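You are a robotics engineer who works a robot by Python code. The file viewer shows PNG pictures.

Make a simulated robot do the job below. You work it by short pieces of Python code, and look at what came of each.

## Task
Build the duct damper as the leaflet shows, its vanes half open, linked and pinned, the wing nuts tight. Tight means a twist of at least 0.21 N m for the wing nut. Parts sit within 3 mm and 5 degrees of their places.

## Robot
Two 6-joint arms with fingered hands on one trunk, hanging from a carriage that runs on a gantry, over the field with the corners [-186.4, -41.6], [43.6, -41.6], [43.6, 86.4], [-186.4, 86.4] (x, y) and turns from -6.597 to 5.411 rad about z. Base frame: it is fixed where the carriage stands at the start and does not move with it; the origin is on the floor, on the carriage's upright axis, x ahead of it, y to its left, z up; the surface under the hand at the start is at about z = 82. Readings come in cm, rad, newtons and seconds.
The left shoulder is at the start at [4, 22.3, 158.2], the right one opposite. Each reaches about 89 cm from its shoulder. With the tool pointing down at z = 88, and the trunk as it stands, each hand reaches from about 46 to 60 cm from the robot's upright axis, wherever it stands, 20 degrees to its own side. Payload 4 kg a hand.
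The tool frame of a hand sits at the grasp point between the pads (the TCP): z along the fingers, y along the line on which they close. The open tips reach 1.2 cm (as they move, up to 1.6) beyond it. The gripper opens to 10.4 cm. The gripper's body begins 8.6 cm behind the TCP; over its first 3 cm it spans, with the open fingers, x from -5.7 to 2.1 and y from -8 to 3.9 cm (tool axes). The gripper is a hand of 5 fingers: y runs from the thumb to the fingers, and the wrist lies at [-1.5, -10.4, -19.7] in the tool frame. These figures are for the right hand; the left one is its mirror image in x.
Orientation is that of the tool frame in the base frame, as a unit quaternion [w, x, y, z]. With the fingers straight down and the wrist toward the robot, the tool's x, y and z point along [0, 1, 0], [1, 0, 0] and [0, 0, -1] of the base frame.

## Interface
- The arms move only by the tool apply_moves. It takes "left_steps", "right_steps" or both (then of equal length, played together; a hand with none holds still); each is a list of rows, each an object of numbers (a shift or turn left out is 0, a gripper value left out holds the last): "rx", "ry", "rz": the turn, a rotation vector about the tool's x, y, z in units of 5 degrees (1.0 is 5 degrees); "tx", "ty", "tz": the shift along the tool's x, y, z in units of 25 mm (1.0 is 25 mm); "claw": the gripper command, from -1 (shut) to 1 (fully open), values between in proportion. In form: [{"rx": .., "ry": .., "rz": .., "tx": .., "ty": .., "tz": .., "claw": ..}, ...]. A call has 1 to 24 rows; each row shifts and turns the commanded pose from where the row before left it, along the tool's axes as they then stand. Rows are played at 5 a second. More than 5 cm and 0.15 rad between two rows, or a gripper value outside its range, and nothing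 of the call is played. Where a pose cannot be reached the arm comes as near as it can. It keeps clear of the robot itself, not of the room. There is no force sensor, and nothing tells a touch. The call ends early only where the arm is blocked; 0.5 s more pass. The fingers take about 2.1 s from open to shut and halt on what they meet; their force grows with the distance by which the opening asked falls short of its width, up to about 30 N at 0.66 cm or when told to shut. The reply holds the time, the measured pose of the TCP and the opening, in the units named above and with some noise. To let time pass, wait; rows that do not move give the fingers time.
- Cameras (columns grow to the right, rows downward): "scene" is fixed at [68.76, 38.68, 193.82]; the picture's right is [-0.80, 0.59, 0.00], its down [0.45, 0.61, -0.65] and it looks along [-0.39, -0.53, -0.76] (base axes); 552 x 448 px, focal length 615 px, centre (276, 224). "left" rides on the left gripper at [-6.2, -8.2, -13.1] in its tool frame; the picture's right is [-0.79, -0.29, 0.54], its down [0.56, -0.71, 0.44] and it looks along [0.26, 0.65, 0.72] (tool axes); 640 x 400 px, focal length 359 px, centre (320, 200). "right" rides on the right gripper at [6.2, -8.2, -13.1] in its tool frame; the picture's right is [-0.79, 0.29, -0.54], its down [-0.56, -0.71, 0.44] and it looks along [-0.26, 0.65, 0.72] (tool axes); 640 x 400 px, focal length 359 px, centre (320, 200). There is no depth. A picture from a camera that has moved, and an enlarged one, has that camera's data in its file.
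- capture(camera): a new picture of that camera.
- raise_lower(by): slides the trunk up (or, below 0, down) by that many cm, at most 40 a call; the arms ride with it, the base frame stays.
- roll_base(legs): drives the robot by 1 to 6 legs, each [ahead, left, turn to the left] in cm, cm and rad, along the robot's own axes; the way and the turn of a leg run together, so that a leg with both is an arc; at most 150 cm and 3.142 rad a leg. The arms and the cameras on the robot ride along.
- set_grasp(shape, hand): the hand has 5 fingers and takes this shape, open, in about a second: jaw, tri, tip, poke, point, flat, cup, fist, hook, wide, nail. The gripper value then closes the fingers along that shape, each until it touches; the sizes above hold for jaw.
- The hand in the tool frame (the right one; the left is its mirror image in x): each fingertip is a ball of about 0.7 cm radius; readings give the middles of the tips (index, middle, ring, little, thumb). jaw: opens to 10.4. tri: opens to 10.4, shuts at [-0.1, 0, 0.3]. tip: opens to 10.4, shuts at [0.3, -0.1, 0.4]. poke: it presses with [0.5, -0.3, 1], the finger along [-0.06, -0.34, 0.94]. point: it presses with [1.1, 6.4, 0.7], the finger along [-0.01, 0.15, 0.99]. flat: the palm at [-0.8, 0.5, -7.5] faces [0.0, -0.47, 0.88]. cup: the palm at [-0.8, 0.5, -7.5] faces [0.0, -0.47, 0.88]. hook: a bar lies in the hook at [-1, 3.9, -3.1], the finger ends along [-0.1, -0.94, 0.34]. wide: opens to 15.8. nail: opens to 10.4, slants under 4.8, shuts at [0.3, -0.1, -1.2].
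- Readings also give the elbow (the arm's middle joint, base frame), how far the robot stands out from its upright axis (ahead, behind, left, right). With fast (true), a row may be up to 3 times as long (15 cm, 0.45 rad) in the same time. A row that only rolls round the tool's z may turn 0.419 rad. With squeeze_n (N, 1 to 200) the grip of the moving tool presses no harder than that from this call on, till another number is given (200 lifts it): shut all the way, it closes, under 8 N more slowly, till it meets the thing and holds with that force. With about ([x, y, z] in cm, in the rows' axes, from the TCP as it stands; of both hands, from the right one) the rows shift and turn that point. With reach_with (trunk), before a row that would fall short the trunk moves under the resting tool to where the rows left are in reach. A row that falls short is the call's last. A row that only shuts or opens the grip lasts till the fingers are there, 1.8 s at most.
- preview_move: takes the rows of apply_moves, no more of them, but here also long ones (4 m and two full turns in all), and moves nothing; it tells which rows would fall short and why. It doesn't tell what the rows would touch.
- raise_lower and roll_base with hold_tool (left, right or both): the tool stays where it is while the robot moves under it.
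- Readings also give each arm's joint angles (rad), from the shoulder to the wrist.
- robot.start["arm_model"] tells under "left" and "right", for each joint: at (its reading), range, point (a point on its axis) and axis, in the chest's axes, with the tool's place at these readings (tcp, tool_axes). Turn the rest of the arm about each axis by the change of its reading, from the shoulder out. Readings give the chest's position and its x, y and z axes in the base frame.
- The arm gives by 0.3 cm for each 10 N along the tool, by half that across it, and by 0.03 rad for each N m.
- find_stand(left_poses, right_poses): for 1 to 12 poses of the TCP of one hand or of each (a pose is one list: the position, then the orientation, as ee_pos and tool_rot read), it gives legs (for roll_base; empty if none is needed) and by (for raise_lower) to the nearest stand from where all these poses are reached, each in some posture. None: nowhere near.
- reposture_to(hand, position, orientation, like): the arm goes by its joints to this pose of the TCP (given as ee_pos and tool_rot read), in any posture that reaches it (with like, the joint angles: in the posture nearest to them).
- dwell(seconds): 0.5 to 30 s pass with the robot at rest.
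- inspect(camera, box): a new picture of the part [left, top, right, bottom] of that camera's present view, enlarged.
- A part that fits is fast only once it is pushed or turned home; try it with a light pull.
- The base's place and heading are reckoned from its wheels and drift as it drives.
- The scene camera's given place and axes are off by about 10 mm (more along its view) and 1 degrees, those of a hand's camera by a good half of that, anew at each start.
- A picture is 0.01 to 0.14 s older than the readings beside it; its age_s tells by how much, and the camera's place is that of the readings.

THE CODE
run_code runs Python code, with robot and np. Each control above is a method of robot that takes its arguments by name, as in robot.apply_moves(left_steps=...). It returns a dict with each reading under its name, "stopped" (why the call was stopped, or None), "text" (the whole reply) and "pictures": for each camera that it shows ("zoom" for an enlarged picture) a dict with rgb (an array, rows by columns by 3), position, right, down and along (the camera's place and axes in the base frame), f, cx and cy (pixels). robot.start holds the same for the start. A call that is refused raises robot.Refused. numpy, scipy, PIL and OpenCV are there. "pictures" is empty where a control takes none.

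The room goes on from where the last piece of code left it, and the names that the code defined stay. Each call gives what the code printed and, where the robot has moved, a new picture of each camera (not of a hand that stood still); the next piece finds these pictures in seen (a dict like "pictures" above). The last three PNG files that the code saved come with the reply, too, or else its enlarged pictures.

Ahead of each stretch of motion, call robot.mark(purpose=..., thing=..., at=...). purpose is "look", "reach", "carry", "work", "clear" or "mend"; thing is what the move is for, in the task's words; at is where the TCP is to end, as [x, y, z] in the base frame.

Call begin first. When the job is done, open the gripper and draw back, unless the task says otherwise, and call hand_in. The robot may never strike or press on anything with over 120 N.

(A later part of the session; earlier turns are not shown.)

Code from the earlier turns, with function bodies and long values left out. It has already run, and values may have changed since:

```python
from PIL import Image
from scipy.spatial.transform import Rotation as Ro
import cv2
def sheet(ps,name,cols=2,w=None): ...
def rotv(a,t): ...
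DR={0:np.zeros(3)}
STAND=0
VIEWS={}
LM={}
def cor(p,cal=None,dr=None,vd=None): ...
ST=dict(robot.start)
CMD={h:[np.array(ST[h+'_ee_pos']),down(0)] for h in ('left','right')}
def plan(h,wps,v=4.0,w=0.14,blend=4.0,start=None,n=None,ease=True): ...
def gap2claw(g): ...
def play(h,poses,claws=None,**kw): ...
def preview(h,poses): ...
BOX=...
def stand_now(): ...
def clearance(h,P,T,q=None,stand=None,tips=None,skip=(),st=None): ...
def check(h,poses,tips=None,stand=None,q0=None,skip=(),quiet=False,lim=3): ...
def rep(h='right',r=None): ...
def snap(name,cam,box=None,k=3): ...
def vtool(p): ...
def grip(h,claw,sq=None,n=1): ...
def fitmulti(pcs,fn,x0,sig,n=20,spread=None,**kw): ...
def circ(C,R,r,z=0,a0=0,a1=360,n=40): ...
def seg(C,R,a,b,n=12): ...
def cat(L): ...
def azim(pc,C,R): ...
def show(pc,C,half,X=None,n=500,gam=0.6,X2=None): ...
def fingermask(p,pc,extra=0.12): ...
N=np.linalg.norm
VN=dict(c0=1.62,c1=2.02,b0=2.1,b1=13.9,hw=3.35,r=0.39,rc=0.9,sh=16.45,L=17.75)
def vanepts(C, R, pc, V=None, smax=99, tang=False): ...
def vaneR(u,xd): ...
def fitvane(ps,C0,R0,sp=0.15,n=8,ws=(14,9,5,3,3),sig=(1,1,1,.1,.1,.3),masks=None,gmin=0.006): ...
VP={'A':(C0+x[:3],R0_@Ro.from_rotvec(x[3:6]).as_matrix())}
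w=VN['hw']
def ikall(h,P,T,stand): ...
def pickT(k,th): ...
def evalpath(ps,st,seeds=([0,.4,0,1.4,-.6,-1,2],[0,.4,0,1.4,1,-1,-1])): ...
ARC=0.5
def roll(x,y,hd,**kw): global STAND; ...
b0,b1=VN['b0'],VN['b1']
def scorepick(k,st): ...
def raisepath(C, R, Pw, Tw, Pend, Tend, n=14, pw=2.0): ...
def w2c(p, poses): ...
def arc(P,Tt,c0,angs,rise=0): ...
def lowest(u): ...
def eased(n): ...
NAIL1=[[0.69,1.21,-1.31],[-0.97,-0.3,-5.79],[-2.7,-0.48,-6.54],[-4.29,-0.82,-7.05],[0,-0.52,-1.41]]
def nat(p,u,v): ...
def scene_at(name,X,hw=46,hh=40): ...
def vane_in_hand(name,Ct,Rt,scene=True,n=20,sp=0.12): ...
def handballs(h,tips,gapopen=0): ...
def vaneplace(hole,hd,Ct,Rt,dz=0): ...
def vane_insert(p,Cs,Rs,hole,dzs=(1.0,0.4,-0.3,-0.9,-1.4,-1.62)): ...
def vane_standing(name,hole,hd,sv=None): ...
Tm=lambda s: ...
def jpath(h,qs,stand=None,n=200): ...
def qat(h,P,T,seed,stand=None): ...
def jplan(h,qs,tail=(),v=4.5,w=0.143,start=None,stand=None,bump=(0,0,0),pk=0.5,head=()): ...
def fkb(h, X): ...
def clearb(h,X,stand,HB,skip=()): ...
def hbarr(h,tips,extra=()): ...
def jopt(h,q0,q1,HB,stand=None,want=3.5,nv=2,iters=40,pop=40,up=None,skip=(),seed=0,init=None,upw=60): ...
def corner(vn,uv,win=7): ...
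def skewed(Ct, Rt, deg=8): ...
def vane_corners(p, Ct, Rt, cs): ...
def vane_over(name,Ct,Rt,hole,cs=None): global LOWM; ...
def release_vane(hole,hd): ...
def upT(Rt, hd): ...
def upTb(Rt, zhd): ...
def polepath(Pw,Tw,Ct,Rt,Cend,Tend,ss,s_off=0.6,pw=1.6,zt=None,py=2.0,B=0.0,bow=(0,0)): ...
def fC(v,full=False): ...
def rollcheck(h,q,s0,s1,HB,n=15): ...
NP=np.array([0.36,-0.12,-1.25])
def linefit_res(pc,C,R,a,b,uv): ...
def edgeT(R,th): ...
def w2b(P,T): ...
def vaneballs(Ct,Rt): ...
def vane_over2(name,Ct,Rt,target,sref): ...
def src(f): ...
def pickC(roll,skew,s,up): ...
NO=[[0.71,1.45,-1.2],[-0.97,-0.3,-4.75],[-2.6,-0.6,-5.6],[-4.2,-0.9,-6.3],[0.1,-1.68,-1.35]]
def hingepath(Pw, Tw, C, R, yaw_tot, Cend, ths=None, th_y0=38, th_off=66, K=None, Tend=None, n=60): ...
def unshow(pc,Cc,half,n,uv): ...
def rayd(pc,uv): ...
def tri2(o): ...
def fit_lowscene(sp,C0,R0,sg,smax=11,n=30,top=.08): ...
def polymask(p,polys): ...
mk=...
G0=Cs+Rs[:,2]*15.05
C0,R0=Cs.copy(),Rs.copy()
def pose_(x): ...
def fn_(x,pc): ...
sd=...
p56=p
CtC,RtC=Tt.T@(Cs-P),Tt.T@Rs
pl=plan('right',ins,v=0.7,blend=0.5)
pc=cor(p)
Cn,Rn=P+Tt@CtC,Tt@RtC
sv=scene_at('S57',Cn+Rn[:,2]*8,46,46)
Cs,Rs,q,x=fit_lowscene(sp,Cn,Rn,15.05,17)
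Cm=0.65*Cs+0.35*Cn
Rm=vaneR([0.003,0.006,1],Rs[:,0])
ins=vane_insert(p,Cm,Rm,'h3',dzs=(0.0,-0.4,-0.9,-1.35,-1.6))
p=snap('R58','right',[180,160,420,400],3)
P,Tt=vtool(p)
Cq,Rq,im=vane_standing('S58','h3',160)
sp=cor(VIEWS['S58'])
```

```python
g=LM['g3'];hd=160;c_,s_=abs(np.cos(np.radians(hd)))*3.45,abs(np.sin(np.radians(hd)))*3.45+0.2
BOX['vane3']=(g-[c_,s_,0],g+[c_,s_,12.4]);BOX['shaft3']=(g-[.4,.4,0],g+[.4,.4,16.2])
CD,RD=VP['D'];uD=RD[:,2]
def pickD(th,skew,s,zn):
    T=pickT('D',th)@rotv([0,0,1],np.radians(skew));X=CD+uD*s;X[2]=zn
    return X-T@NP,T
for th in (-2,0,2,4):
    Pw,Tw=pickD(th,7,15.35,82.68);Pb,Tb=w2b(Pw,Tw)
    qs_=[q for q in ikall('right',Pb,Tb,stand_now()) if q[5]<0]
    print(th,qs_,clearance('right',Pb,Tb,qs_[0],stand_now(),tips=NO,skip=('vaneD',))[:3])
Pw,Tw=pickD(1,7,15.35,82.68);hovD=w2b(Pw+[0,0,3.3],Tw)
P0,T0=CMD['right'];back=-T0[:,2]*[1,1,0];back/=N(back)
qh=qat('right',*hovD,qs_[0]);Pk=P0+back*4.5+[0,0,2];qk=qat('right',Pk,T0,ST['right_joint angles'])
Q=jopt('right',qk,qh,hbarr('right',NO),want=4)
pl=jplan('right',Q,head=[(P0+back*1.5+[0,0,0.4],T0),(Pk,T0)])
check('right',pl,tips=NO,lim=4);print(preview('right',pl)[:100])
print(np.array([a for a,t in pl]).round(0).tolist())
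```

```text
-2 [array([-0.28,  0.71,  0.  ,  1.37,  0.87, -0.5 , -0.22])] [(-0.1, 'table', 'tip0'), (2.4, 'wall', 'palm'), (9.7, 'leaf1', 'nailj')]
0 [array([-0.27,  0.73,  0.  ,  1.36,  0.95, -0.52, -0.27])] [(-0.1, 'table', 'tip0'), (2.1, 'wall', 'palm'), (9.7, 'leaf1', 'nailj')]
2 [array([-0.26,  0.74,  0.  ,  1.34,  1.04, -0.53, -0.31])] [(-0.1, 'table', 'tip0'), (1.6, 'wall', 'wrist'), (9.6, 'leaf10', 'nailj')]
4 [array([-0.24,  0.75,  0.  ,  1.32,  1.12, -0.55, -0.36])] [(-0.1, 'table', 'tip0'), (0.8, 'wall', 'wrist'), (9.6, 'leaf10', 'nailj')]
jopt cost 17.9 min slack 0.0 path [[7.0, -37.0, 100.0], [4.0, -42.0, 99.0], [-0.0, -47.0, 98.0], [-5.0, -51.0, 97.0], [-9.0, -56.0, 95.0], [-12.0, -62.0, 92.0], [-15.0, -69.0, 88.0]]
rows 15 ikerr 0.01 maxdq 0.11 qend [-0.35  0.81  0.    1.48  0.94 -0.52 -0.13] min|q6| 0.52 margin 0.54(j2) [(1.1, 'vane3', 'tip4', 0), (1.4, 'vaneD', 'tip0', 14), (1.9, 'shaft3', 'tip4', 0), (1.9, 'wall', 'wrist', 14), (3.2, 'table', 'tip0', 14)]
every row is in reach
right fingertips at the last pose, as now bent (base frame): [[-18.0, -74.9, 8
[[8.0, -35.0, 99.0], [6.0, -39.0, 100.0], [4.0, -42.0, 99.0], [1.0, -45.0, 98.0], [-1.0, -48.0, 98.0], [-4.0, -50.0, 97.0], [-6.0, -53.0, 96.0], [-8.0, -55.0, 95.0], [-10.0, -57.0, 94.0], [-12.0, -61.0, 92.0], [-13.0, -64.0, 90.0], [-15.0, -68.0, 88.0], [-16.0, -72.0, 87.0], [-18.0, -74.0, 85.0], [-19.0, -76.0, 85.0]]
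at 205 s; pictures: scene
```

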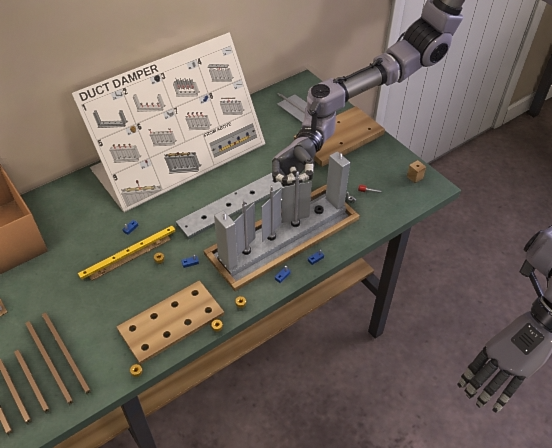

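```python
Pw,Tw=pickD(0,7,15.35,82.68);hovD=w2b(Pw+[0,0,3.0],Tw);qh=qat('right',*hovD,qh)
Q=jopt('right',qk,qh,hbarr('right',NO),want=4)
robot.mark(purpose='clear',thing='vane',at=[round(float(a),1) for a in Pk])
grip('right',gap2claw(1.9))
pl=jplan('right',Q,head=[(P0+back*1.5+[0,0,0.4],T0),(Pk,T0)],v=4.0)
pl=[(P0+back*0.8+[0,0,.2],T0)]+pl
check('right',pl,tips=NO,lim=3)
play('right',pl[:3])
robot.mark(purpose='reach',thing='vane',at=[round(float(a),1) for a in w2b(Pw,Tw)[0]])
play('right',pl[3:]);rep()
p=snap('R59','right',[0,0,420,400],3);pc=cor(p)
sv=scene_at('S59',CD+uD*8,46,40);sp=cor(sv)
C2,R2,q,sd=fitvane([p],CD,RD,sp=0.12,n=10,masks=[fingermask(p,pc)],ws=(14,9,5,3,3),sig=(.4,.4,.05,.01,.02,.1));print(C2,R2[:,2],R2[:,0],q,'s15',C2+R2[:,2]*15.35,CD+uD*15.35)
sheet([show(pc,C2+R2[:,2]*12,7,vanepts(C2,R2,pc)[0],600),show(sp,C2+R2[:,2]*8,10,vanepts(C2,R2,sp)[0],600)],'a.png')
```

```text
jopt cost 18.0 min slack 0.0 path [[7.0, -37.0, 100.0], [2.0, -44.0, 97.0], [-3.0, -50.0, 95.0], [-7.0, -54.0, 94.0], [-10.0, -58.0, 94.0], [-12.0, -63.0, 92.0], [-15.0, -70.0, 88.0]]
rows 17 ikerr 0.01 maxdq 0.10 qend [-0.34  0.8   0.    1.48  0.9  -0.52 -0.12] min|q6| 0.52 margin 0.51(j2) [(0.2, 'vane3', 'f3', 0), (0.8, 'shaft3', 'tip4', 0), (1.1, 'vaneD', 'tip0', 16), (1.8, 'vane2', 'nailj', 0), (2.1, 'wall', 'palm', 16)]
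right t 210.7 P [-18.78 -75.45  84.62] dP [-0.16  0.09  0.19] dR [ 0.24 -0.26 -0.28] gap 1.92 q [-0.35  0.8   0.    1.49  0.9  -0.51 -0.1 ]
[-19.73 -60.04  82.97] [ 0.07 -1.   -0.03] [-1.   -0.07 -0.01] 0.4846153846153846 s15 [-18.65 -75.34  82.45] [-18.75 -75.25  82.39]
at 211 s; pictures: scene, right, a.png
```

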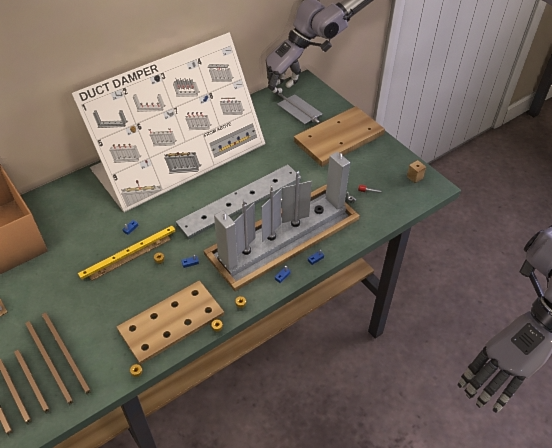

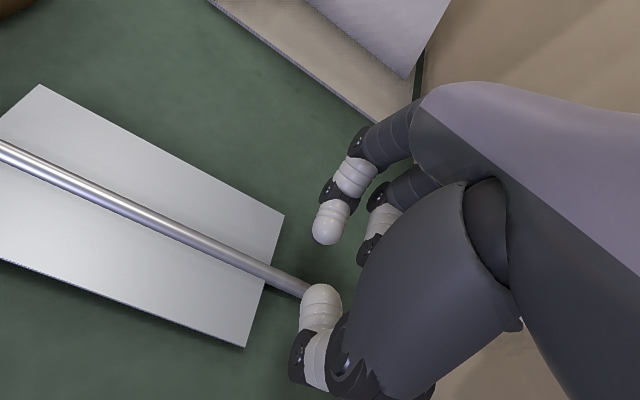

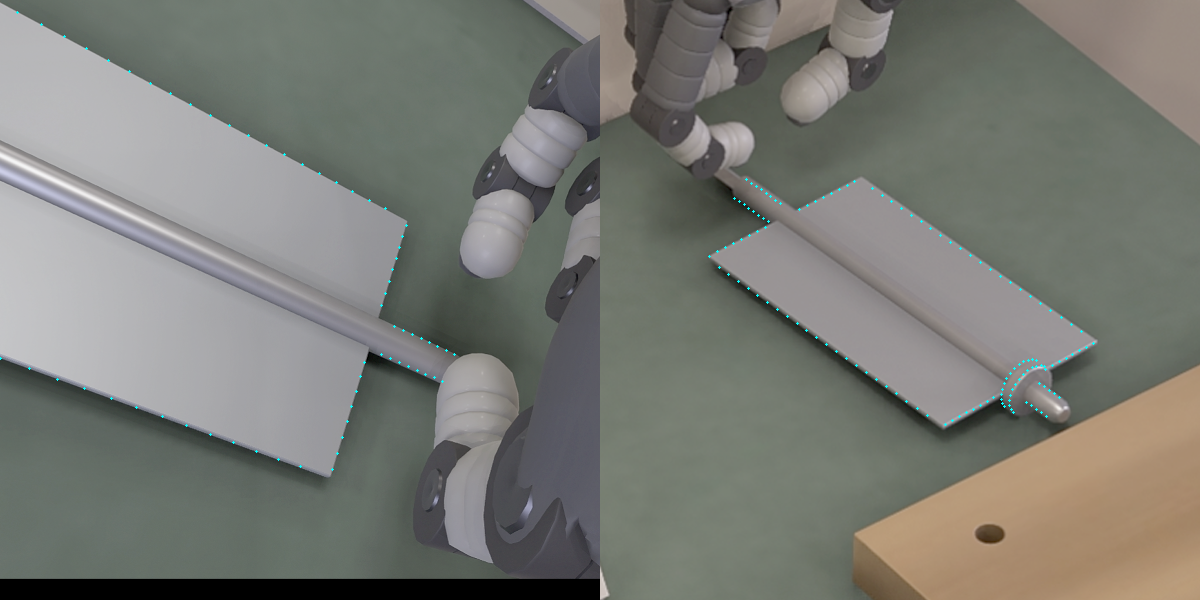

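```python
VP['D']=(C2.copy(),R2.copy());CD,RD=VP['D'];uD=RD[:,2]
Pw,Tw=pickD(0,7,15.35,82.72);tgt=w2c(p,[(Pw,Tw)])[0]
pl=plan('right',[(tgt[0]+[0,0,1.5],tgt[1]),tgt],v=1.3,blend=1);play('right',pl);rep()
p=snap('R60','right',[0,60,420,400],3);pc=cor(p);P,Tt=vtool(p)
C2,R2,q,sd=fitvane([p],CD,RD,sp=0.1,n=8,masks=[fingermask(p,pc)],ws=(14,9,5,3,3),sig=(.3,.3,.2,.01,.02,.1))
print(q,'NP world',P+Tt@NP,'in vane',R2.T@(P+Tt@NP-C2),'shaft in tool',Tt.T@(C2+R2[:,2]*15.35-P),ST['right_fingertips'])
Image.fromarray(show(pc,C2+R2[:,2]*14.5,4.0,vanepts(C2,R2,pc)[0],600)).save('a.png')
```

```text
right t 211.8 P [-18.39 -75.65  81.5 ] dP [-0.02  0.09  0.22] dR [ 0.17 -0.3  -0.25] gap 1.92 q [-0.26  0.73  0.    1.35  0.96 -0.52 -0.28]
0.45384615384615384 NP world [-18.51 -75.34  82.75] in vane [-0.22 -0.22 15.42] shaft in tool [ 0.41 -0.34 -1.03] [[0.66, 1.59, -1.18], [-1.0, -0.38, -4.76], [-2.64, -0.83, -5.6], [-4.16, -0.87, -6.22], [0.02, -1.65, -1.23]]
at 212 s; pictures: scene, right, a.png
```

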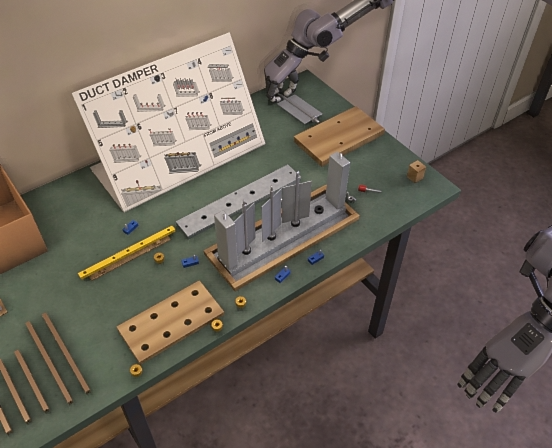

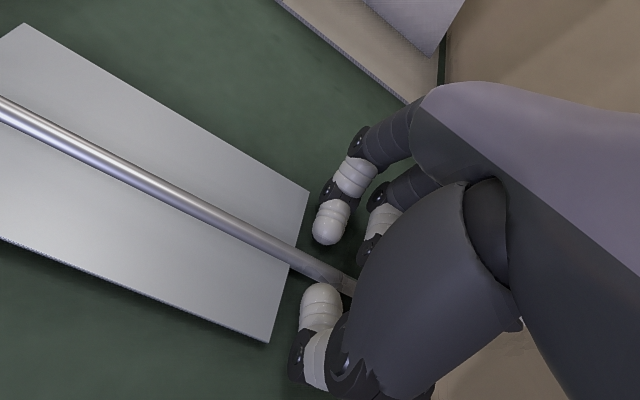

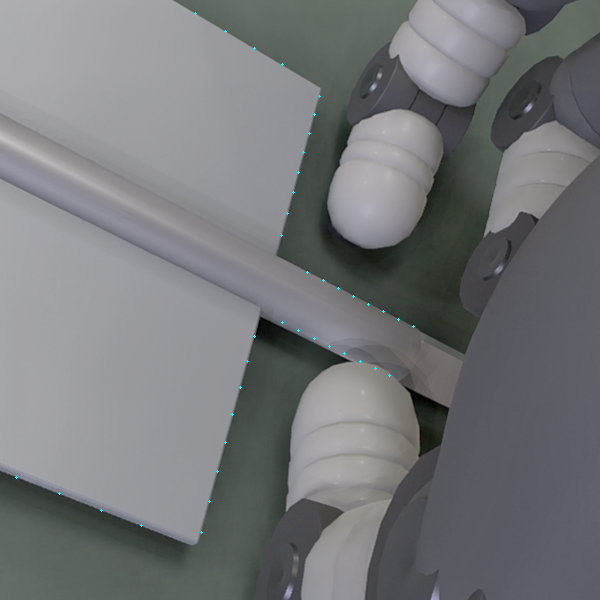

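```python
p60=p;CD,RD=C2.copy(),R2.copy()
CtD=Tt.T@(CD-P)+[-0.15,0.1,0.18];RtD=Tt.T@RD
print(RtD.round(2))
for hd in (-10,-15,-20,-25,-30):
    P4,T4=vaneplace('h4',hd,CtD,RtD)
    print(hd,T4[:,2].round(2),clearance('right',*w2b(P4,T4),tips=NAIL1)[:4],clearance('right',*w2b(P4,T4),tips=NO)[:3])
P4,T4=vaneplace('h4',-20,CtD,RtD);P4,T4=w2b(P4,T4)
psP=[(P4+[0,10,3],T4),(P4+[0,0,3],T4),(P4,T4)]
for x in (-52,-48,-44,-40,-36):
    print(x,[(y,evalpath(psP,(x,y,-0.045,142.35))[0]) for y in (0,5,10,15,20,25,30)])
```

```text
[[-0.12  0.03 -0.99]
 [-0.99 -0.01  0.12]
 [-0.    1.    0.03]]
-10 [-0.17 -0.99  0.03] [(0.1, 'vane3', 'nailj'), (1.0, 'postL', 'nailj'), (1.9, 'shaft3', 'nailj'), (2.3, 'studL', 'nailj')] [(-0.2, 'postL', 'nailj'), (0.1, 'vane3', 'nailj'), (1.5, 'studL', 'nailj')]
-15 [-0.25 -0.97  0.03] [(0.1, 'vane3', 'nailj'), (1.1, 'postL', 'nailj'), (1.5, 'shaft3', 'nailj'), (2.5, 'studL', 'nailj')] [(0.0, 'postL', 'nailj'), (0.1, 'vane3', 'nailj'), (1.2, 'shaft3', 'nailj')]
-20 [-0.34 -0.94  0.03] [(0.1, 'vane3', 'nailj'), (1.0, 'shaft3', 'nailj'), (1.3, 'postL', 'nailj'), (2.8, 'studL', 'nailj')] [(0.1, 'vane3', 'nailj'), (0.3, 'postL', 'nailj'), (0.7, 'shaft3', 'nailj')]
-25 [-0.42 -0.91  0.03] [(0.0, 'vane3', 'nailj'), (0.5, 'shaft3', 'nailj'), (1.5, 'postL', 'nailj'), (3.0, 'studL', 'nailj')] [(0.0, 'vane3', 'nailj'), (0.3, 'shaft3', 'nailj'), (0.6, 'postL', 'nailj')]
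-30 [-0.5  -0.87  0.03] [(-0.0, 'vane3', 'f0'), (0.2, 'shaft3', 'nailj'), (1.8, 'postL', 'nailj'), (3.2, 'studL', 'nailj')] [(-0.1, 'shaft3', 'nailj'), (0.0, 'vane3', 'f0'), (0.9, 'postL', 'nailj')]
-52 [(0, -9), (5, -0.1), (10, -0.03), (15, 0.0), (20, -0.1), (25, -9), (30, -9)]
-48 [(0, -0.19), (5, -0.12), (10, -0.04), (15, 0.04), (20, 0.13), (25, 0.18), (30, 0.0)]
-44 [(0, -0.22), (5, -0.14), (10, -0.05), (15, 0.04), (20, 0.13), (25, 0.23), (30, 0.31)]
-40 [(0, -0.25), (5, -0.16), (10, -0.07), (15, 0.03), (20, 0.13), (25, 0.24), (30, 0.34)]
-36 [(0, -9), (5, -0.19), (10, -0.08), (15, 0.02), (20, 0.14), (25, 0.25), (30, 0.36)]
at 212 s; pictures: none, as the robot has not moved
```

```python
P0,T0=CMD['right']
robot.mark(purpose='reach',thing='vane',at=[round(float(a),1) for a in P0])
play('right',[(P0+T0[:,0]*0.17-T0[:,1]*0.08,T0)]);grip('right',-1,sq=6);rep();print(ST['right_fingertips'])
p=snap('R61','right',[0,60,420,400],3);pc=cor(p);P,Tt=vtool(p)
C2,R2,q,sd=fitvane([p],CD,RD,sp=0.1,n=8,masks=[fingermask(p,pc)],ws=(14,9,5,3,3),sig=(.3,.3,.2,.02,.03,.1))
print(q,C2,R2[:,2],'shaft in tool',Tt.T@(C2+R2[:,2]*15.25-P),'u_t',Tt.T@R2[:,2])
Image.fromarray(show(pc,C2+R2[:,2]*14.5,4.0,vanepts(C2,R2,pc)[0],500)).save('a.png')
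CtD,RtD=Tt.T@(C2-P),Tt.T@R2;CtD=CtD+[0,0,0.15]
Tend=upT(RtD,2);ps=polepath(P,Tt,CtD,RtD,np.array([-19.6,-60.2,86.6]),Tend,np.linspace(0,1,41)[1:],s_off=0.72,pw=1.0)
pl=plan('right',w2c(p,ps),v=2.6,w=0.11,blend=0);check('right',pl,tips=NAIL1,skip=('vaneD',),lim=4)
print(np.array([a+t@CtD for a,t in pl]).round(1).tolist());print(preview('right',pl)[:60])
```

```text
right t 213.2 P [-18.58 -75.49  81.56] dP [-0.14  0.07  0.28] dR [ 0.05 -0.2  -0.17] gap 0.86 q [-0.26  0.72  0.    1.36  0.94 -0.52 -0.27]
[[0.73, 0.83, -1.26], [-1.0, -0.38, -4.76], [-2.64, -0.83, -5.6], [-4.16, -0.87, -6.22], [0.05, -1.4, -1.29]]
0.4307692307692308 [-19.79 -60.02  83.05] [ 0.06 -1.   -0.03] shaft in tool [ 0.31 -0.22 -1.08] u_t [-0.99  0.11  0.03]
rows 17 ikerr 0.01 maxdq 0.27 qend [-0.42  0.08  0.    1.64 -1.89 -0.95  0.59] min|q6| 0.51 margin 0.48(j2) [(0.6, 'table', 'tip0', 0), (2.5, 'wall', 'f3', 0)]
[[-19.6, -60.0, 82.5], [-19.6, -60.0, 82.4], [-19.6, -60.1, 82.2], [-19.6, -60.1, 82.0], [-19.6, -60.1, 82.0], [-19.6, -60.1, 81.9], [-19.6, -60.1, 81.9], [-19.6, -60.1, 81.9], [-19.5, -60.1, 81.9], [-19.5, -60.1, 81.9], [-19.5, -60.2, 81.9], [-19.5, -60.2, 82.0], [-19.5, -60.2, 82.6], [-19.5, -60.2, 83.6], [-19.5, -60.2, 84.8], [-19.5, -60.2, 85.8], [-19.5, -60.2, 86.3]]
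every row is in reach
right fingertips at the last pose, as
at 213 s; pictures: scene, right, a.png
```

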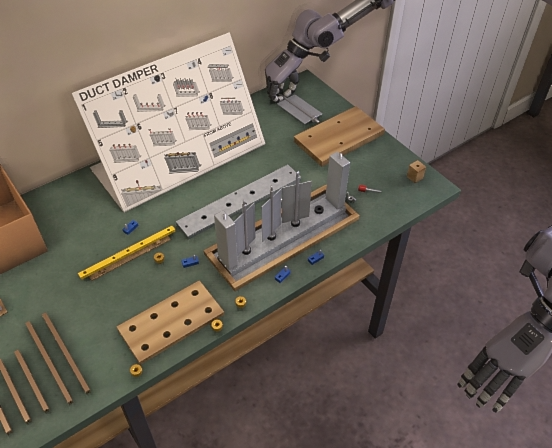

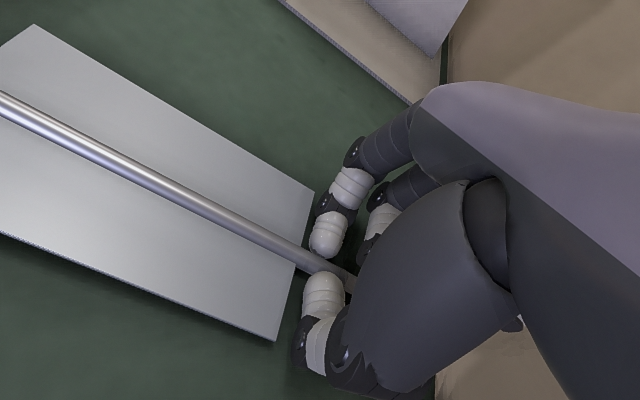

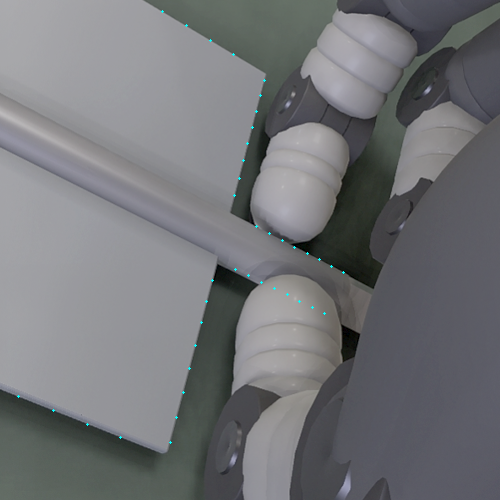

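```python
P0,T0=CMD['right']
play('right',[(P0+[0,0,0.08],T0),(P0+[0,0,0.12],T0),(P0+[0,0,0.14],T0)]);rep();print(ST['right_fingertips'])
p=snap('R62','right',[160,120,420,400],3);pc=cor(p);P,Tt=vtool(p)
Image.fromarray(show(pc,C2+R2[:,2]*14.5,4.0,vanepts(C2,R2,pc)[0],500)).save('a.png')
```

```text
right t 214.3 P [-18.53 -75.49  81.73] dP [-0.09  0.07  0.3 ] dR [ 0.15 -0.33 -0.15] gap 0.28 q [-0.27  0.73  0.    1.37  0.94 -0.52 -0.26]
[[0.58, 0.63, -1.14], [-0.98, -0.4, -5.5], [-2.7, -0.76, -6.13], [-4.26, -0.97, -6.67], [0.16, -1.12, -1.33]]
at 214 s; pictures: scene, right, a.png
```

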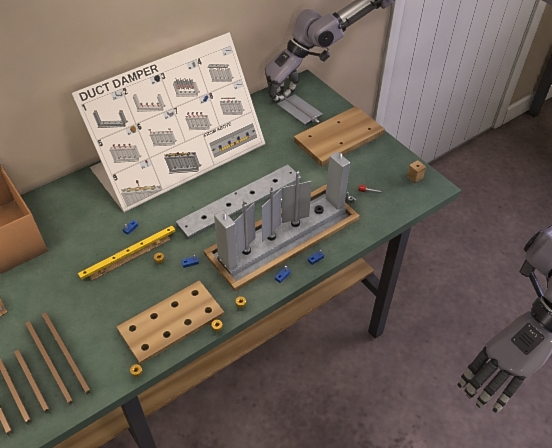

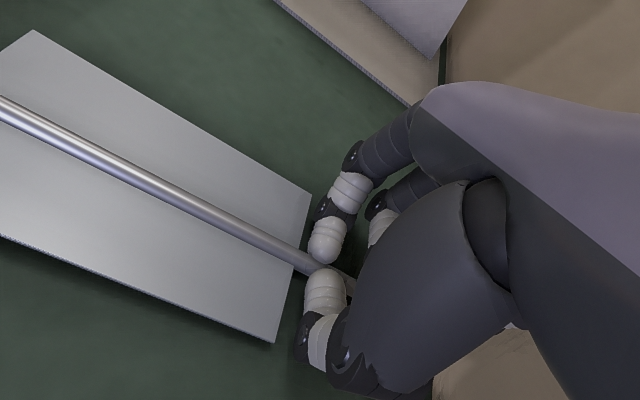

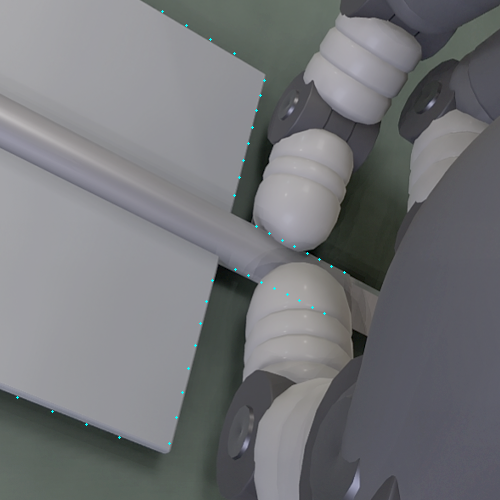

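```python
CtD,RtD=Tt.T@(C2-P),Tt.T@R2;print(CtD+RtD[:,2]*15.25)
Tend=upT(RtD,0);ps=polepath(P,Tt,CtD,RtD,np.array([-19.6,-60.3,86.8]),Tend,np.linspace(0,1,41)[1:],s_off=0.72,pw=1.0)
pl=plan('right',w2c(p,ps),v=2.4,w=0.095,blend=0);check('right',pl,tips=NAIL1,skip=('vaneD',),lim=4)
robot.mark(purpose='carry',thing='vane',at=[round(float(a),1) for a in w2b(*vaneplace('h4',-13,CtD,RtD))[0]])
play('right',pl);rep();print(ST['right_fingertips'])
p,CtD,RtD,Cn,Rn=vane_in_hand('R63',CtD,RtD)
```

```text
[ 0.31 -0.26 -0.92]
rows 19 ikerr 0.00 maxdq 0.25 qend [-0.41  0.07  0.    1.63 -1.87 -0.97  0.56] min|q6| 0.51 margin 0.47(j2) [(0.7, 'table', 'tip0', 0), (2.5, 'wall', 'f3', 0)]
right t 218.6 P [-19.39 -61.14 102.45] dP [-0.16  0.07  0.33] dR [ 0.12  0.01 -0.16] gap 0.18 q [-0.41  0.07  0.    1.64 -1.87 -0.97  0.55]
[[0.58, 0.63, -1.14], [-0.88, -0.23, -5.92], [-2.61, -0.54, -6.54], [-4.31, -0.68, -6.99], [0.16, -1.12, -1.33]]
q 0.47/0.45 pinch pt [ 0.11 -0.18 -0.72] u_t [-0.99  0.15 -0.06] x_t [-0.14 -0.98 -0.13] u_w [0.041, 0.085, 0.996] stub [-20.25 -61.81  86.82]
at 219 s; pictures: scene, right, a.png
```

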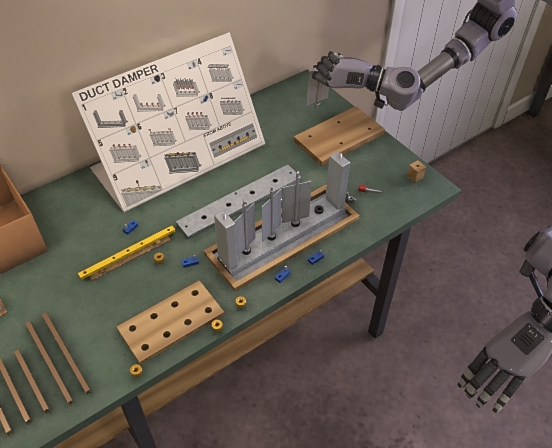

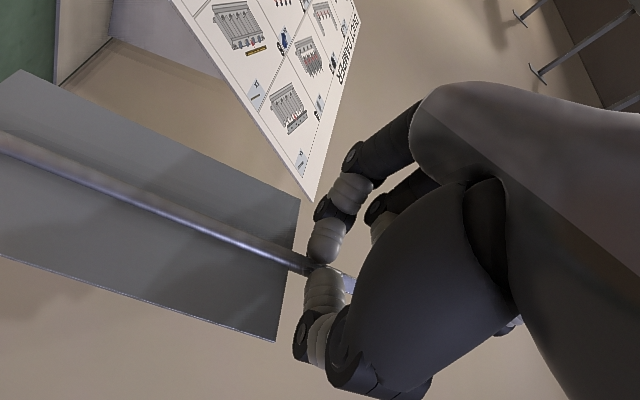

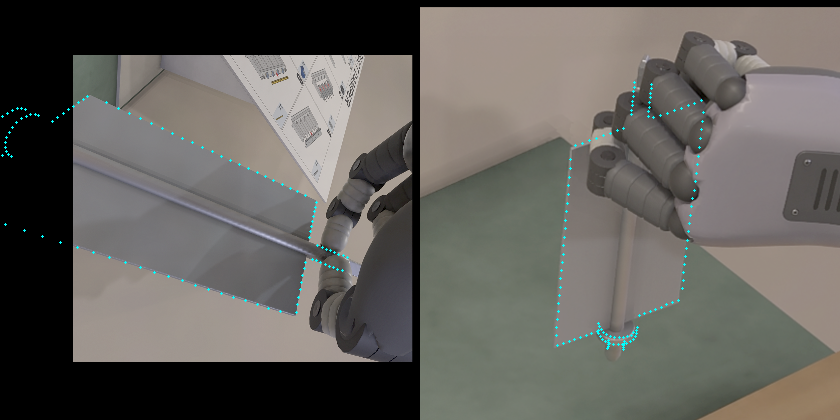

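```python
del BOX['vaneD']
HB=hbarr('right',NAIL1,vaneballs(CtD,RtD));q_=np.array(ST['right_joint angles']);s0=stand_now();s1=(-44,26,s0[2],s0[3])
print(rollcheck('right',q_,s0,s1,HB))
for hd in (-5,-10,-15,-20,-25):
    P4,T4=vaneplace('h4',hd,CtD,RtD)
    print(hd,np.degrees(np.arctan2(T4[1,2],T4[0,2])).round(0),T4[2,2].round(2),clearance('right',*w2b(P4,T4),tips=NAIL1)[:4])
print(ARC, stand_now())
```

```text
[3.9 2.6 2.6 2.6 2.6 2.7 4.2 4.6 4.6 4.6 4.6 4.6 4.6 4.6 4.7]
-5 -88.0 -0.06 [(0.5, 'postL', 'thumb'), (0.6, 'vane3', 'nailj'), (1.8, 'studL', 'nailj'), (2.7, 'shaft3', 'nailj')]
-10 -93.0 -0.06 [(0.5, 'vane3', 'nailj'), (0.7, 'postL', 'nailj'), (2.0, 'studL', 'nailj'), (2.4, 'shaft3', 'nailj')]
-15 -98.0 -0.06 [(0.4, 'vane3', 'nailj'), (0.9, 'postL', 'nailj'), (2.2, 'shaft3', 'nailj'), (2.3, 'studL', 'nailj')]
-20 -103.0 -0.06 [(0.4, 'vane3', 'nailj'), (1.1, 'postL', 'nailj'), (1.8, 'shaft3', 'nailj'), (2.5, 'studL', 'nailj')]
-25 -108.0 -0.06 [(0.4, 'vane3', 'nailj'), (1.3, 'postL', 'nailj'), (1.3, 'shaft3', 'nailj'), (2.8, 'studL', 'nailj')]
0.5 (-51.95, -17.98, np.float64(-0.04531430392787265), 142.35)
at 219 s; pictures: none, as the robot has not moved
```

```python
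roll(-44,26,stand_now()[2]);rep();print(ST['right_fingertips'])
def vane_both(name,Ct,Rt,sg=15.25,smax=9):
    p=snap(name,'right',[0,0,420,400],3);pc=cor(p);P,Tt=vtool(p)
    C,R,q,sd=fitvane([p],P+Tt@Ct,Tt@Rt,sp=0.05,n=6,masks=[fingermask(p,pc)],ws=(12,8,5,3,3));Ct2,Rt2=Tt.T@(C-P),Tt.T@R
    sv=scene_at(name+'s',C+R[:,2]*7,46,46);sp=cor(sv)
    Cs,Rs,q2,x=fit_lowscene(sp,C,R,sg,smax,top=0.25)
    print('hand q %.2f'%q,'pinch',Ct2+Rt2[:,2]*sg,'u_t',Rt2[:,2],'stub',C,R[:,2].round(3).tolist());print('scene q %.2f'%q2,x,'stub',Cs,Rs[:,2].round(3).tolist(),'hd',np.degrees(np.arctan2(Rs[1,0],Rs[0,0])).round(0))
    sheet([show(pc,C+R[:,2]*9,9,vanepts(C,R,pc)[0],420),show(sp,Cs+Rs[:,2]*8,9.5,vanepts(Cs,Rs,sp)[0],420),show(sp,Cs+[0,0,.5],3,vanepts(Cs,Rs,sp)[0],420)],'a.png',cols=3)
    return p,Ct2,Rt2,C,R,Cs,Rs
p,CtD,RtD,Cn,Rn,Cs,Rs=vane_both('R64',CtD,RtD)
```

```text
stand 4 [-44.08  25.85  -0.04 142.39] [-44.06, 25.41, -0.042]
right t 221.4 P [-11.29 -17.23 102.41] dP [-0.07  0.05  0.3 ] dR [ 0.18  0.03 -0.11] gap 0.24 q [-0.41  0.07  0.    1.64 -1.87 -0.97  0.55]
[[0.58, 0.63, -1.14], [-0.88, -0.23, -5.92], [-2.71, -0.51, -6.56], [-4.31, -0.68, -6.99], [0.16, -1.12, -1.33]]
hand q 0.45 pinch [ 0.36 -0.14 -0.55] u_t [-0.98  0.18 -0.02] stub [-12.52 -17.42  86.83] [0.067, 0.044, 0.997]
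scene q 0.76 [-0.07  0.31 -0.09  0.    0.01 -0.01] stub [-12.4  -17.18  86.73] [0.054, 0.049, 0.997] hd 172.0
at 221 s; pictures: scene, right, left, a.png
```

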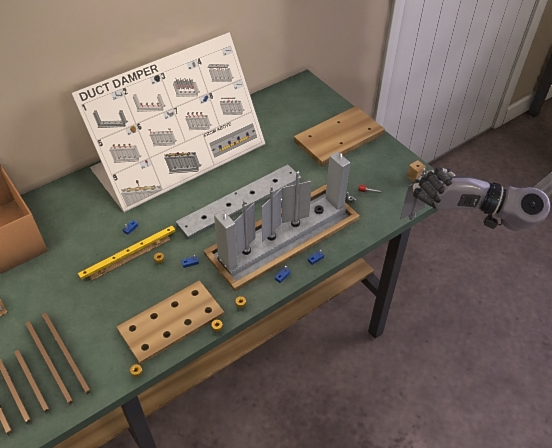

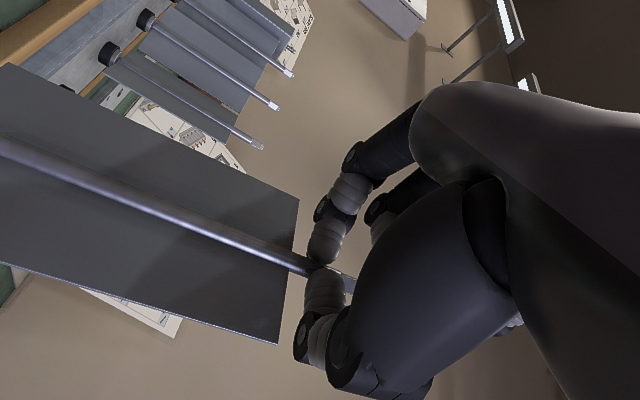

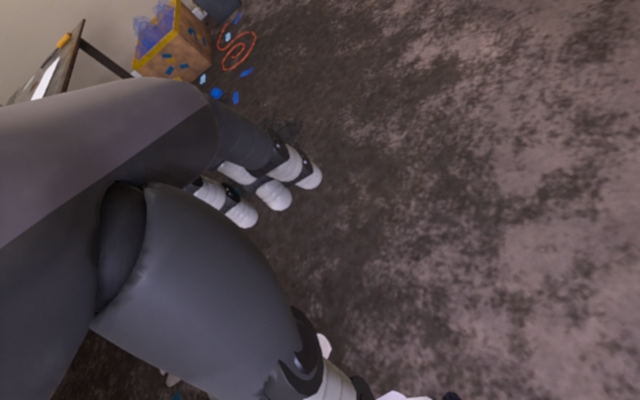

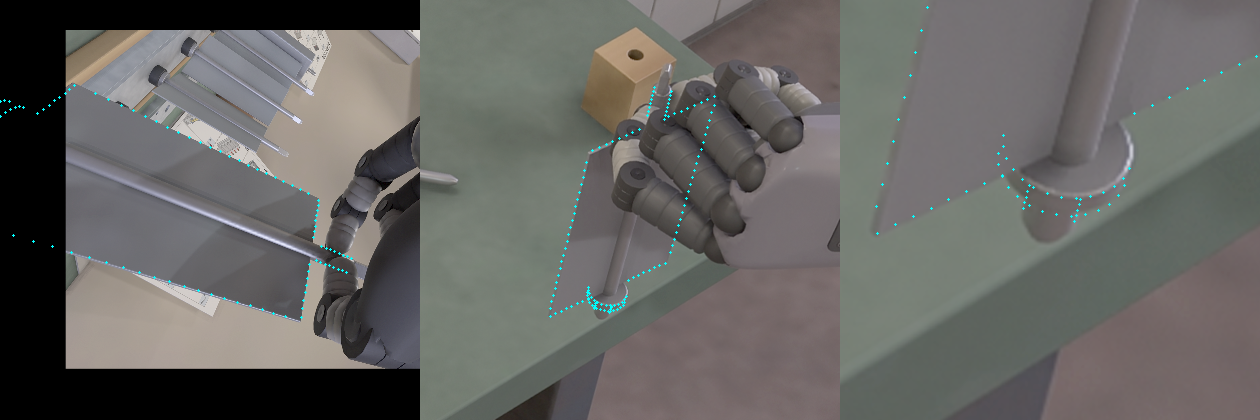

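```python
P,Tt=vtool(p);p64=p
DR[STAND][:2]+=np.array([-0.05,0.25]);P,Tt=vtool(p)
RtD=vaneR(RtD[:,2]+[0,-0.01,-0.012],RtD[:,0]);CtD=np.array([0.36,-0.16,-0.66])-RtD[:,2]*15.25
print('stub now',P+Tt@CtD)
def stubpose(X,hd,Ct,Rt):
    T=upT(Rt,hd);return np.array(X)-T@Ct,T
A=stubpose([1.7,-28.3,86.6],-35,CtD,RtD);M_=stubpose([-1.5,-21.5,86.9],-24,CtD,RtD)
pl=plan('right',w2c(p,[M_,A]),v=3.0,w=0.1,blend=5);check('right',pl,tips=NAIL1,lim=4)
print(np.array([a+t@CtD for a,t in pl]).round(1).tolist());txt=preview('right',pl);print(txt[:60])
if txt.startswith('every'):
    play('right',pl);rep()
    p,Ct2,Rt2,Cn,Rn,Cs,Rs=vane_both('R65',CtD,RtD)
```

```text
stub now [-12.44 -17.24  86.82]
rows 8 ikerr 0.00 maxdq 0.13 qend [ 0.32  0.17  0.    0.85 -1.6  -1.32  0.58] min|q6| 1.00 margin 0.47(j2) []
[[-10.7, -18.1, 86.5], [-8.0, -19.1, 86.5], [-5.3, -20.2, 86.6], [-2.7, -21.4, 86.6], [-0.7, -23.4, 86.5], [0.6, -25.8, 86.4], [1.5, -27.7, 86.3], [1.9, -28.6, 86.3]]
every row is in reach
right fingertips at the last pose, as 
right t 224.1 P [  1.63 -29.32 101.97] dP [-0.06 -0.12  0.06] dR [ 0.3  -0.16 -0.23] gap 0.24 q [ 0.32  0.17  0.    0.86 -1.59 -1.32  0.58]
hand q 0.35 pinch [0.19 0.05 0.01] u_t [-0.97  0.23  0.03] stub [  1.23 -27.85  86.6 ] [0.021, -0.085, 0.996]
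scene q 0.79 [-0.19  0.1   0.02 -0.    0.03 -0.05] stub [  1.45 -27.99  86.59] [-0.006, -0.069, 0.998] hd 145.0
at 224 s; pictures: scene, right, a.png
```

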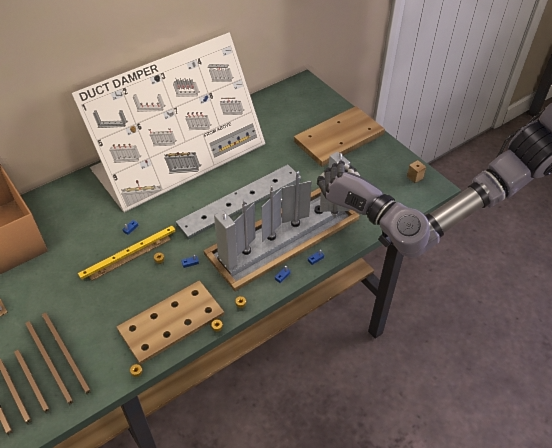

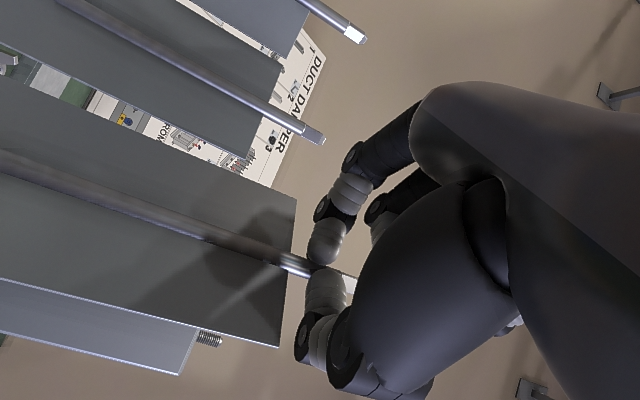

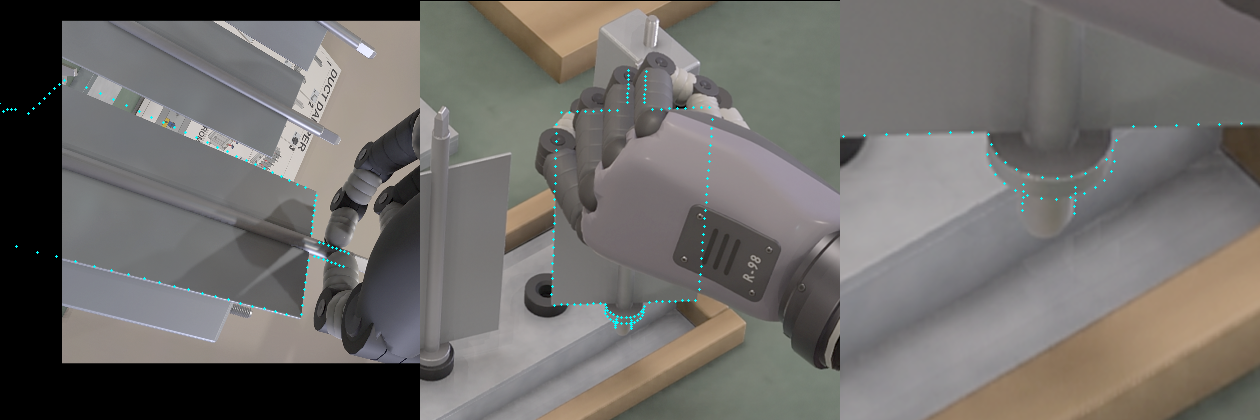

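```python
print(ST['right_fingertips'])
ims=[]
for k in ['R63','R64','R65']:
    v=VIEWS[k];a=nat(v,0,50);b_=nat(v,380,370);im=v['rgb'][int(a[1]):int(b_[1]),int(a[0]+.5):int(b_[0])].astype(float)
    im=(255*(im/im.max())**0.55).astype(np.uint8);ims.append(cv2.resize(im,(760,640),interpolation=cv2.INTER_AREA))
sheet(ims,'a.png',cols=2)
```

```text
[[0.64, 0.49, -1.17], [-0.88, -0.23, -5.92], [-2.71, -0.51, -6.56], [-4.31, -0.68, -6.99], [0.06, -1.13, -1.29]]
at 224 s; pictures: a.png
```

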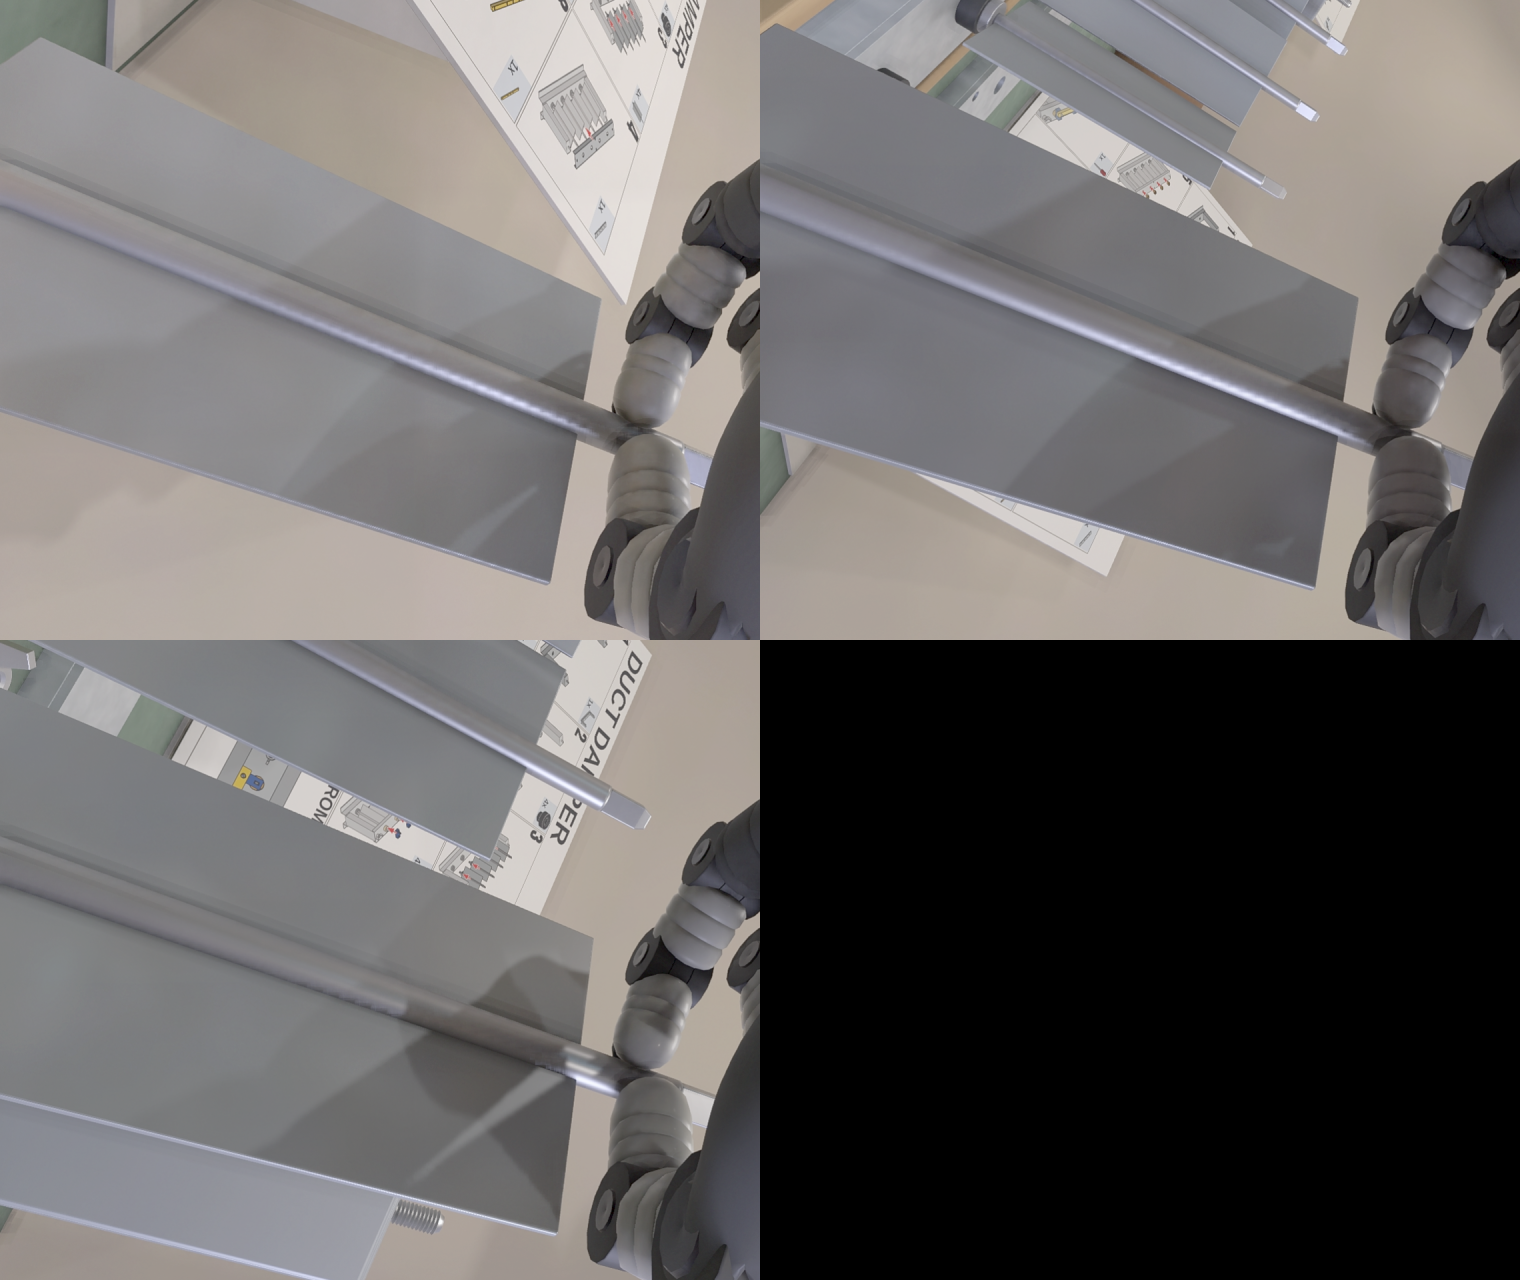

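```python
def vane_joint(p,sv,Ct,Rt,sg=15.25,G=(0.38,-0.2,-0.62),smax=6,n=14):
    pc=cor(p);sp=cor(sv);P,Tt=vtool(p);R0=Tt@Rt;G0=P+Tt@np.array(G)
    X,_=vanepts(G0-R0[:,2]*sg,R0,sp);M=(X-G0)@R0[:,2]+sg<smax
    def pose(x,sc):
        R=R0@Ro.from_rotvec(x[3:6]).as_matrix();return G0+Tt@x[:3]-R[:,2]*sg+(x[6:9] if sc else 0),R
    def fn(x,c):
        if c is sp:
            X,Tn=vanepts(*pose(x,1),c);return X[M],Tn[M]
        return vanepts(*pose(x,0),c)
    x,q,sd=fitmulti([pc,sp],fn,np.zeros(9),[.1,.03,.015,.1,.1,.2,.06,.06,.03],n=n,spread=[.05,0,0,.025,.025,.04,.05,.05,0],ws=(20,12,7,4,3,3),masks=[fingermask(p,pc),None],gmin=0.005)
    C,R=pose(x,0);Cs,Rs=pose(x,1);Ct2,Rt2=Tt.T@(C-P),Tt.T@R
    print('q %.2f'%q,'pinch',Ct2+Rt2[:,2]*sg,'u_t',Rt2[:,2],'x_t',Rt2[:,0],'world off',x[6:],'stub',Cs,'u',Rs[:,2].round(3).tolist(),'hd',np.degrees(np.arctan2(Rs[1,0],Rs[0,0])).round(0))
    sheet([show(pc,C+R[:,2]*9.5,8,vanepts(C,R,pc)[0],520),show(sp,Cs+[0,0,1],4,vanepts(Cs,Rs,sp)[0],520)],'a.png',cols=2)
    return Ct2,Rt2,Cs,Rs
Ct2,Rt2,Cs,Rs=vane_joint(VIEWS['R65'],VIEWS['R65s'],CtD,RtD)
```

```text
q 0.55 pinch [ 0.39 -0.21 -0.62] u_t [-0.98  0.21 -0.04] x_t [-0.2  -0.97 -0.12] world off [ 0.1  -0.01 -0.01] stub [  1.16 -28.31  86.32] u [0.04, -0.012, 0.999] hd 145.0
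at 224 s; pictures: a.png
```

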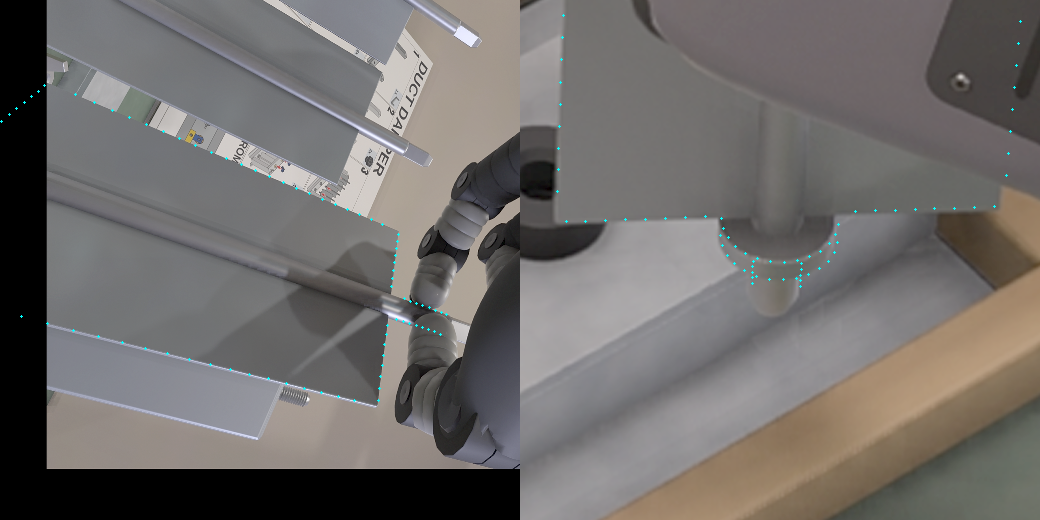

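```python
CtD,RtD=Ct2,Rt2;DR[STAND][:2]+=[0.1,0];p=VIEWS['R65']
g=LM['g4']
for hd in (-20,-25,-30): print(hd,clearance('right',*w2b(*stubpose(g-[0,0,1.6],hd,CtD,RtD)),tips=NAIL1)[:4])
B_=stubpose([g[0]+0.12,-31.3,86.2],-33,CtD,RtD);H_=stubpose(g+[0.1,0,0.45],-25,CtD,RtD)
pl=plan('right',w2c(p,[B_,H_]),v=1.6,w=0.08,blend=2);check('right',pl,tips=NAIL1,lim=2)
play('right',pl);rep();print(ST['right_fingertips'])
p=snap('R66','right',[0,0,420,400],3);sv=scene_at('R66s',g+[0,0,4],46,40)
Ct2,Rt2,Cs,Rs=vane_joint(p,sv,CtD,RtD);print('to bush',g-Cs)
```

```text
-20 [(0.6, 'vane3', 'nailj'), (1.1, 'postL', 'nailj'), (1.8, 'shaft3', 'nailj'), (2.6, 'studL', 'nailj')]
-25 [(0.6, 'vane3', 'nailj'), (1.3, 'postL', 'nailj'), (1.3, 'shaft3', 'nailj'), (2.8, 'studL', 'nailj')]
-30 [(0.6, 'vane3', 'nailj'), (0.9, 'shaft3', 'nailj'), (1.6, 'postL', 'nailj'), (3.1, 'studL', 'nailj')]
rows 5 ikerr 0.00 maxdq 0.07 qend [ 0.22  0.28  0.    0.91 -1.61 -1.12  0.71] min|q6| 1.12 margin 0.58(j2) [(1.4, 'shaft3', 'nailj', 4)]
right t 225.6 P [  1.65 -34.17 101.26] dP [-0.1  -0.05  0.12] dR [ 0.24  0.01 -0.1 ] gap 0.24 q [ 0.22  0.28  0.    0.92 -1.6  -1.12  0.7 ]
[[0.64, 0.49, -1.17], [-0.88, -0.23, -5.92], [-2.71, -0.51, -6.56], [-4.31, -0.68, -6.99], [0.06, -1.13, -1.29]]
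q 0.50 pinch [ 0.39 -0.21 -0.62] u_t [-0.98  0.21 -0.04] x_t [-0.21 -0.97 -0.13] world off [ 0.   -0.04  0.01] stub [  1.6  -33.35  85.62] u [0.006, 0.001, 1.0] hd 155.0
to bush [ 0.04 -0.01 -0.52]
at 226 s; pictures: scene, right, a.png
```

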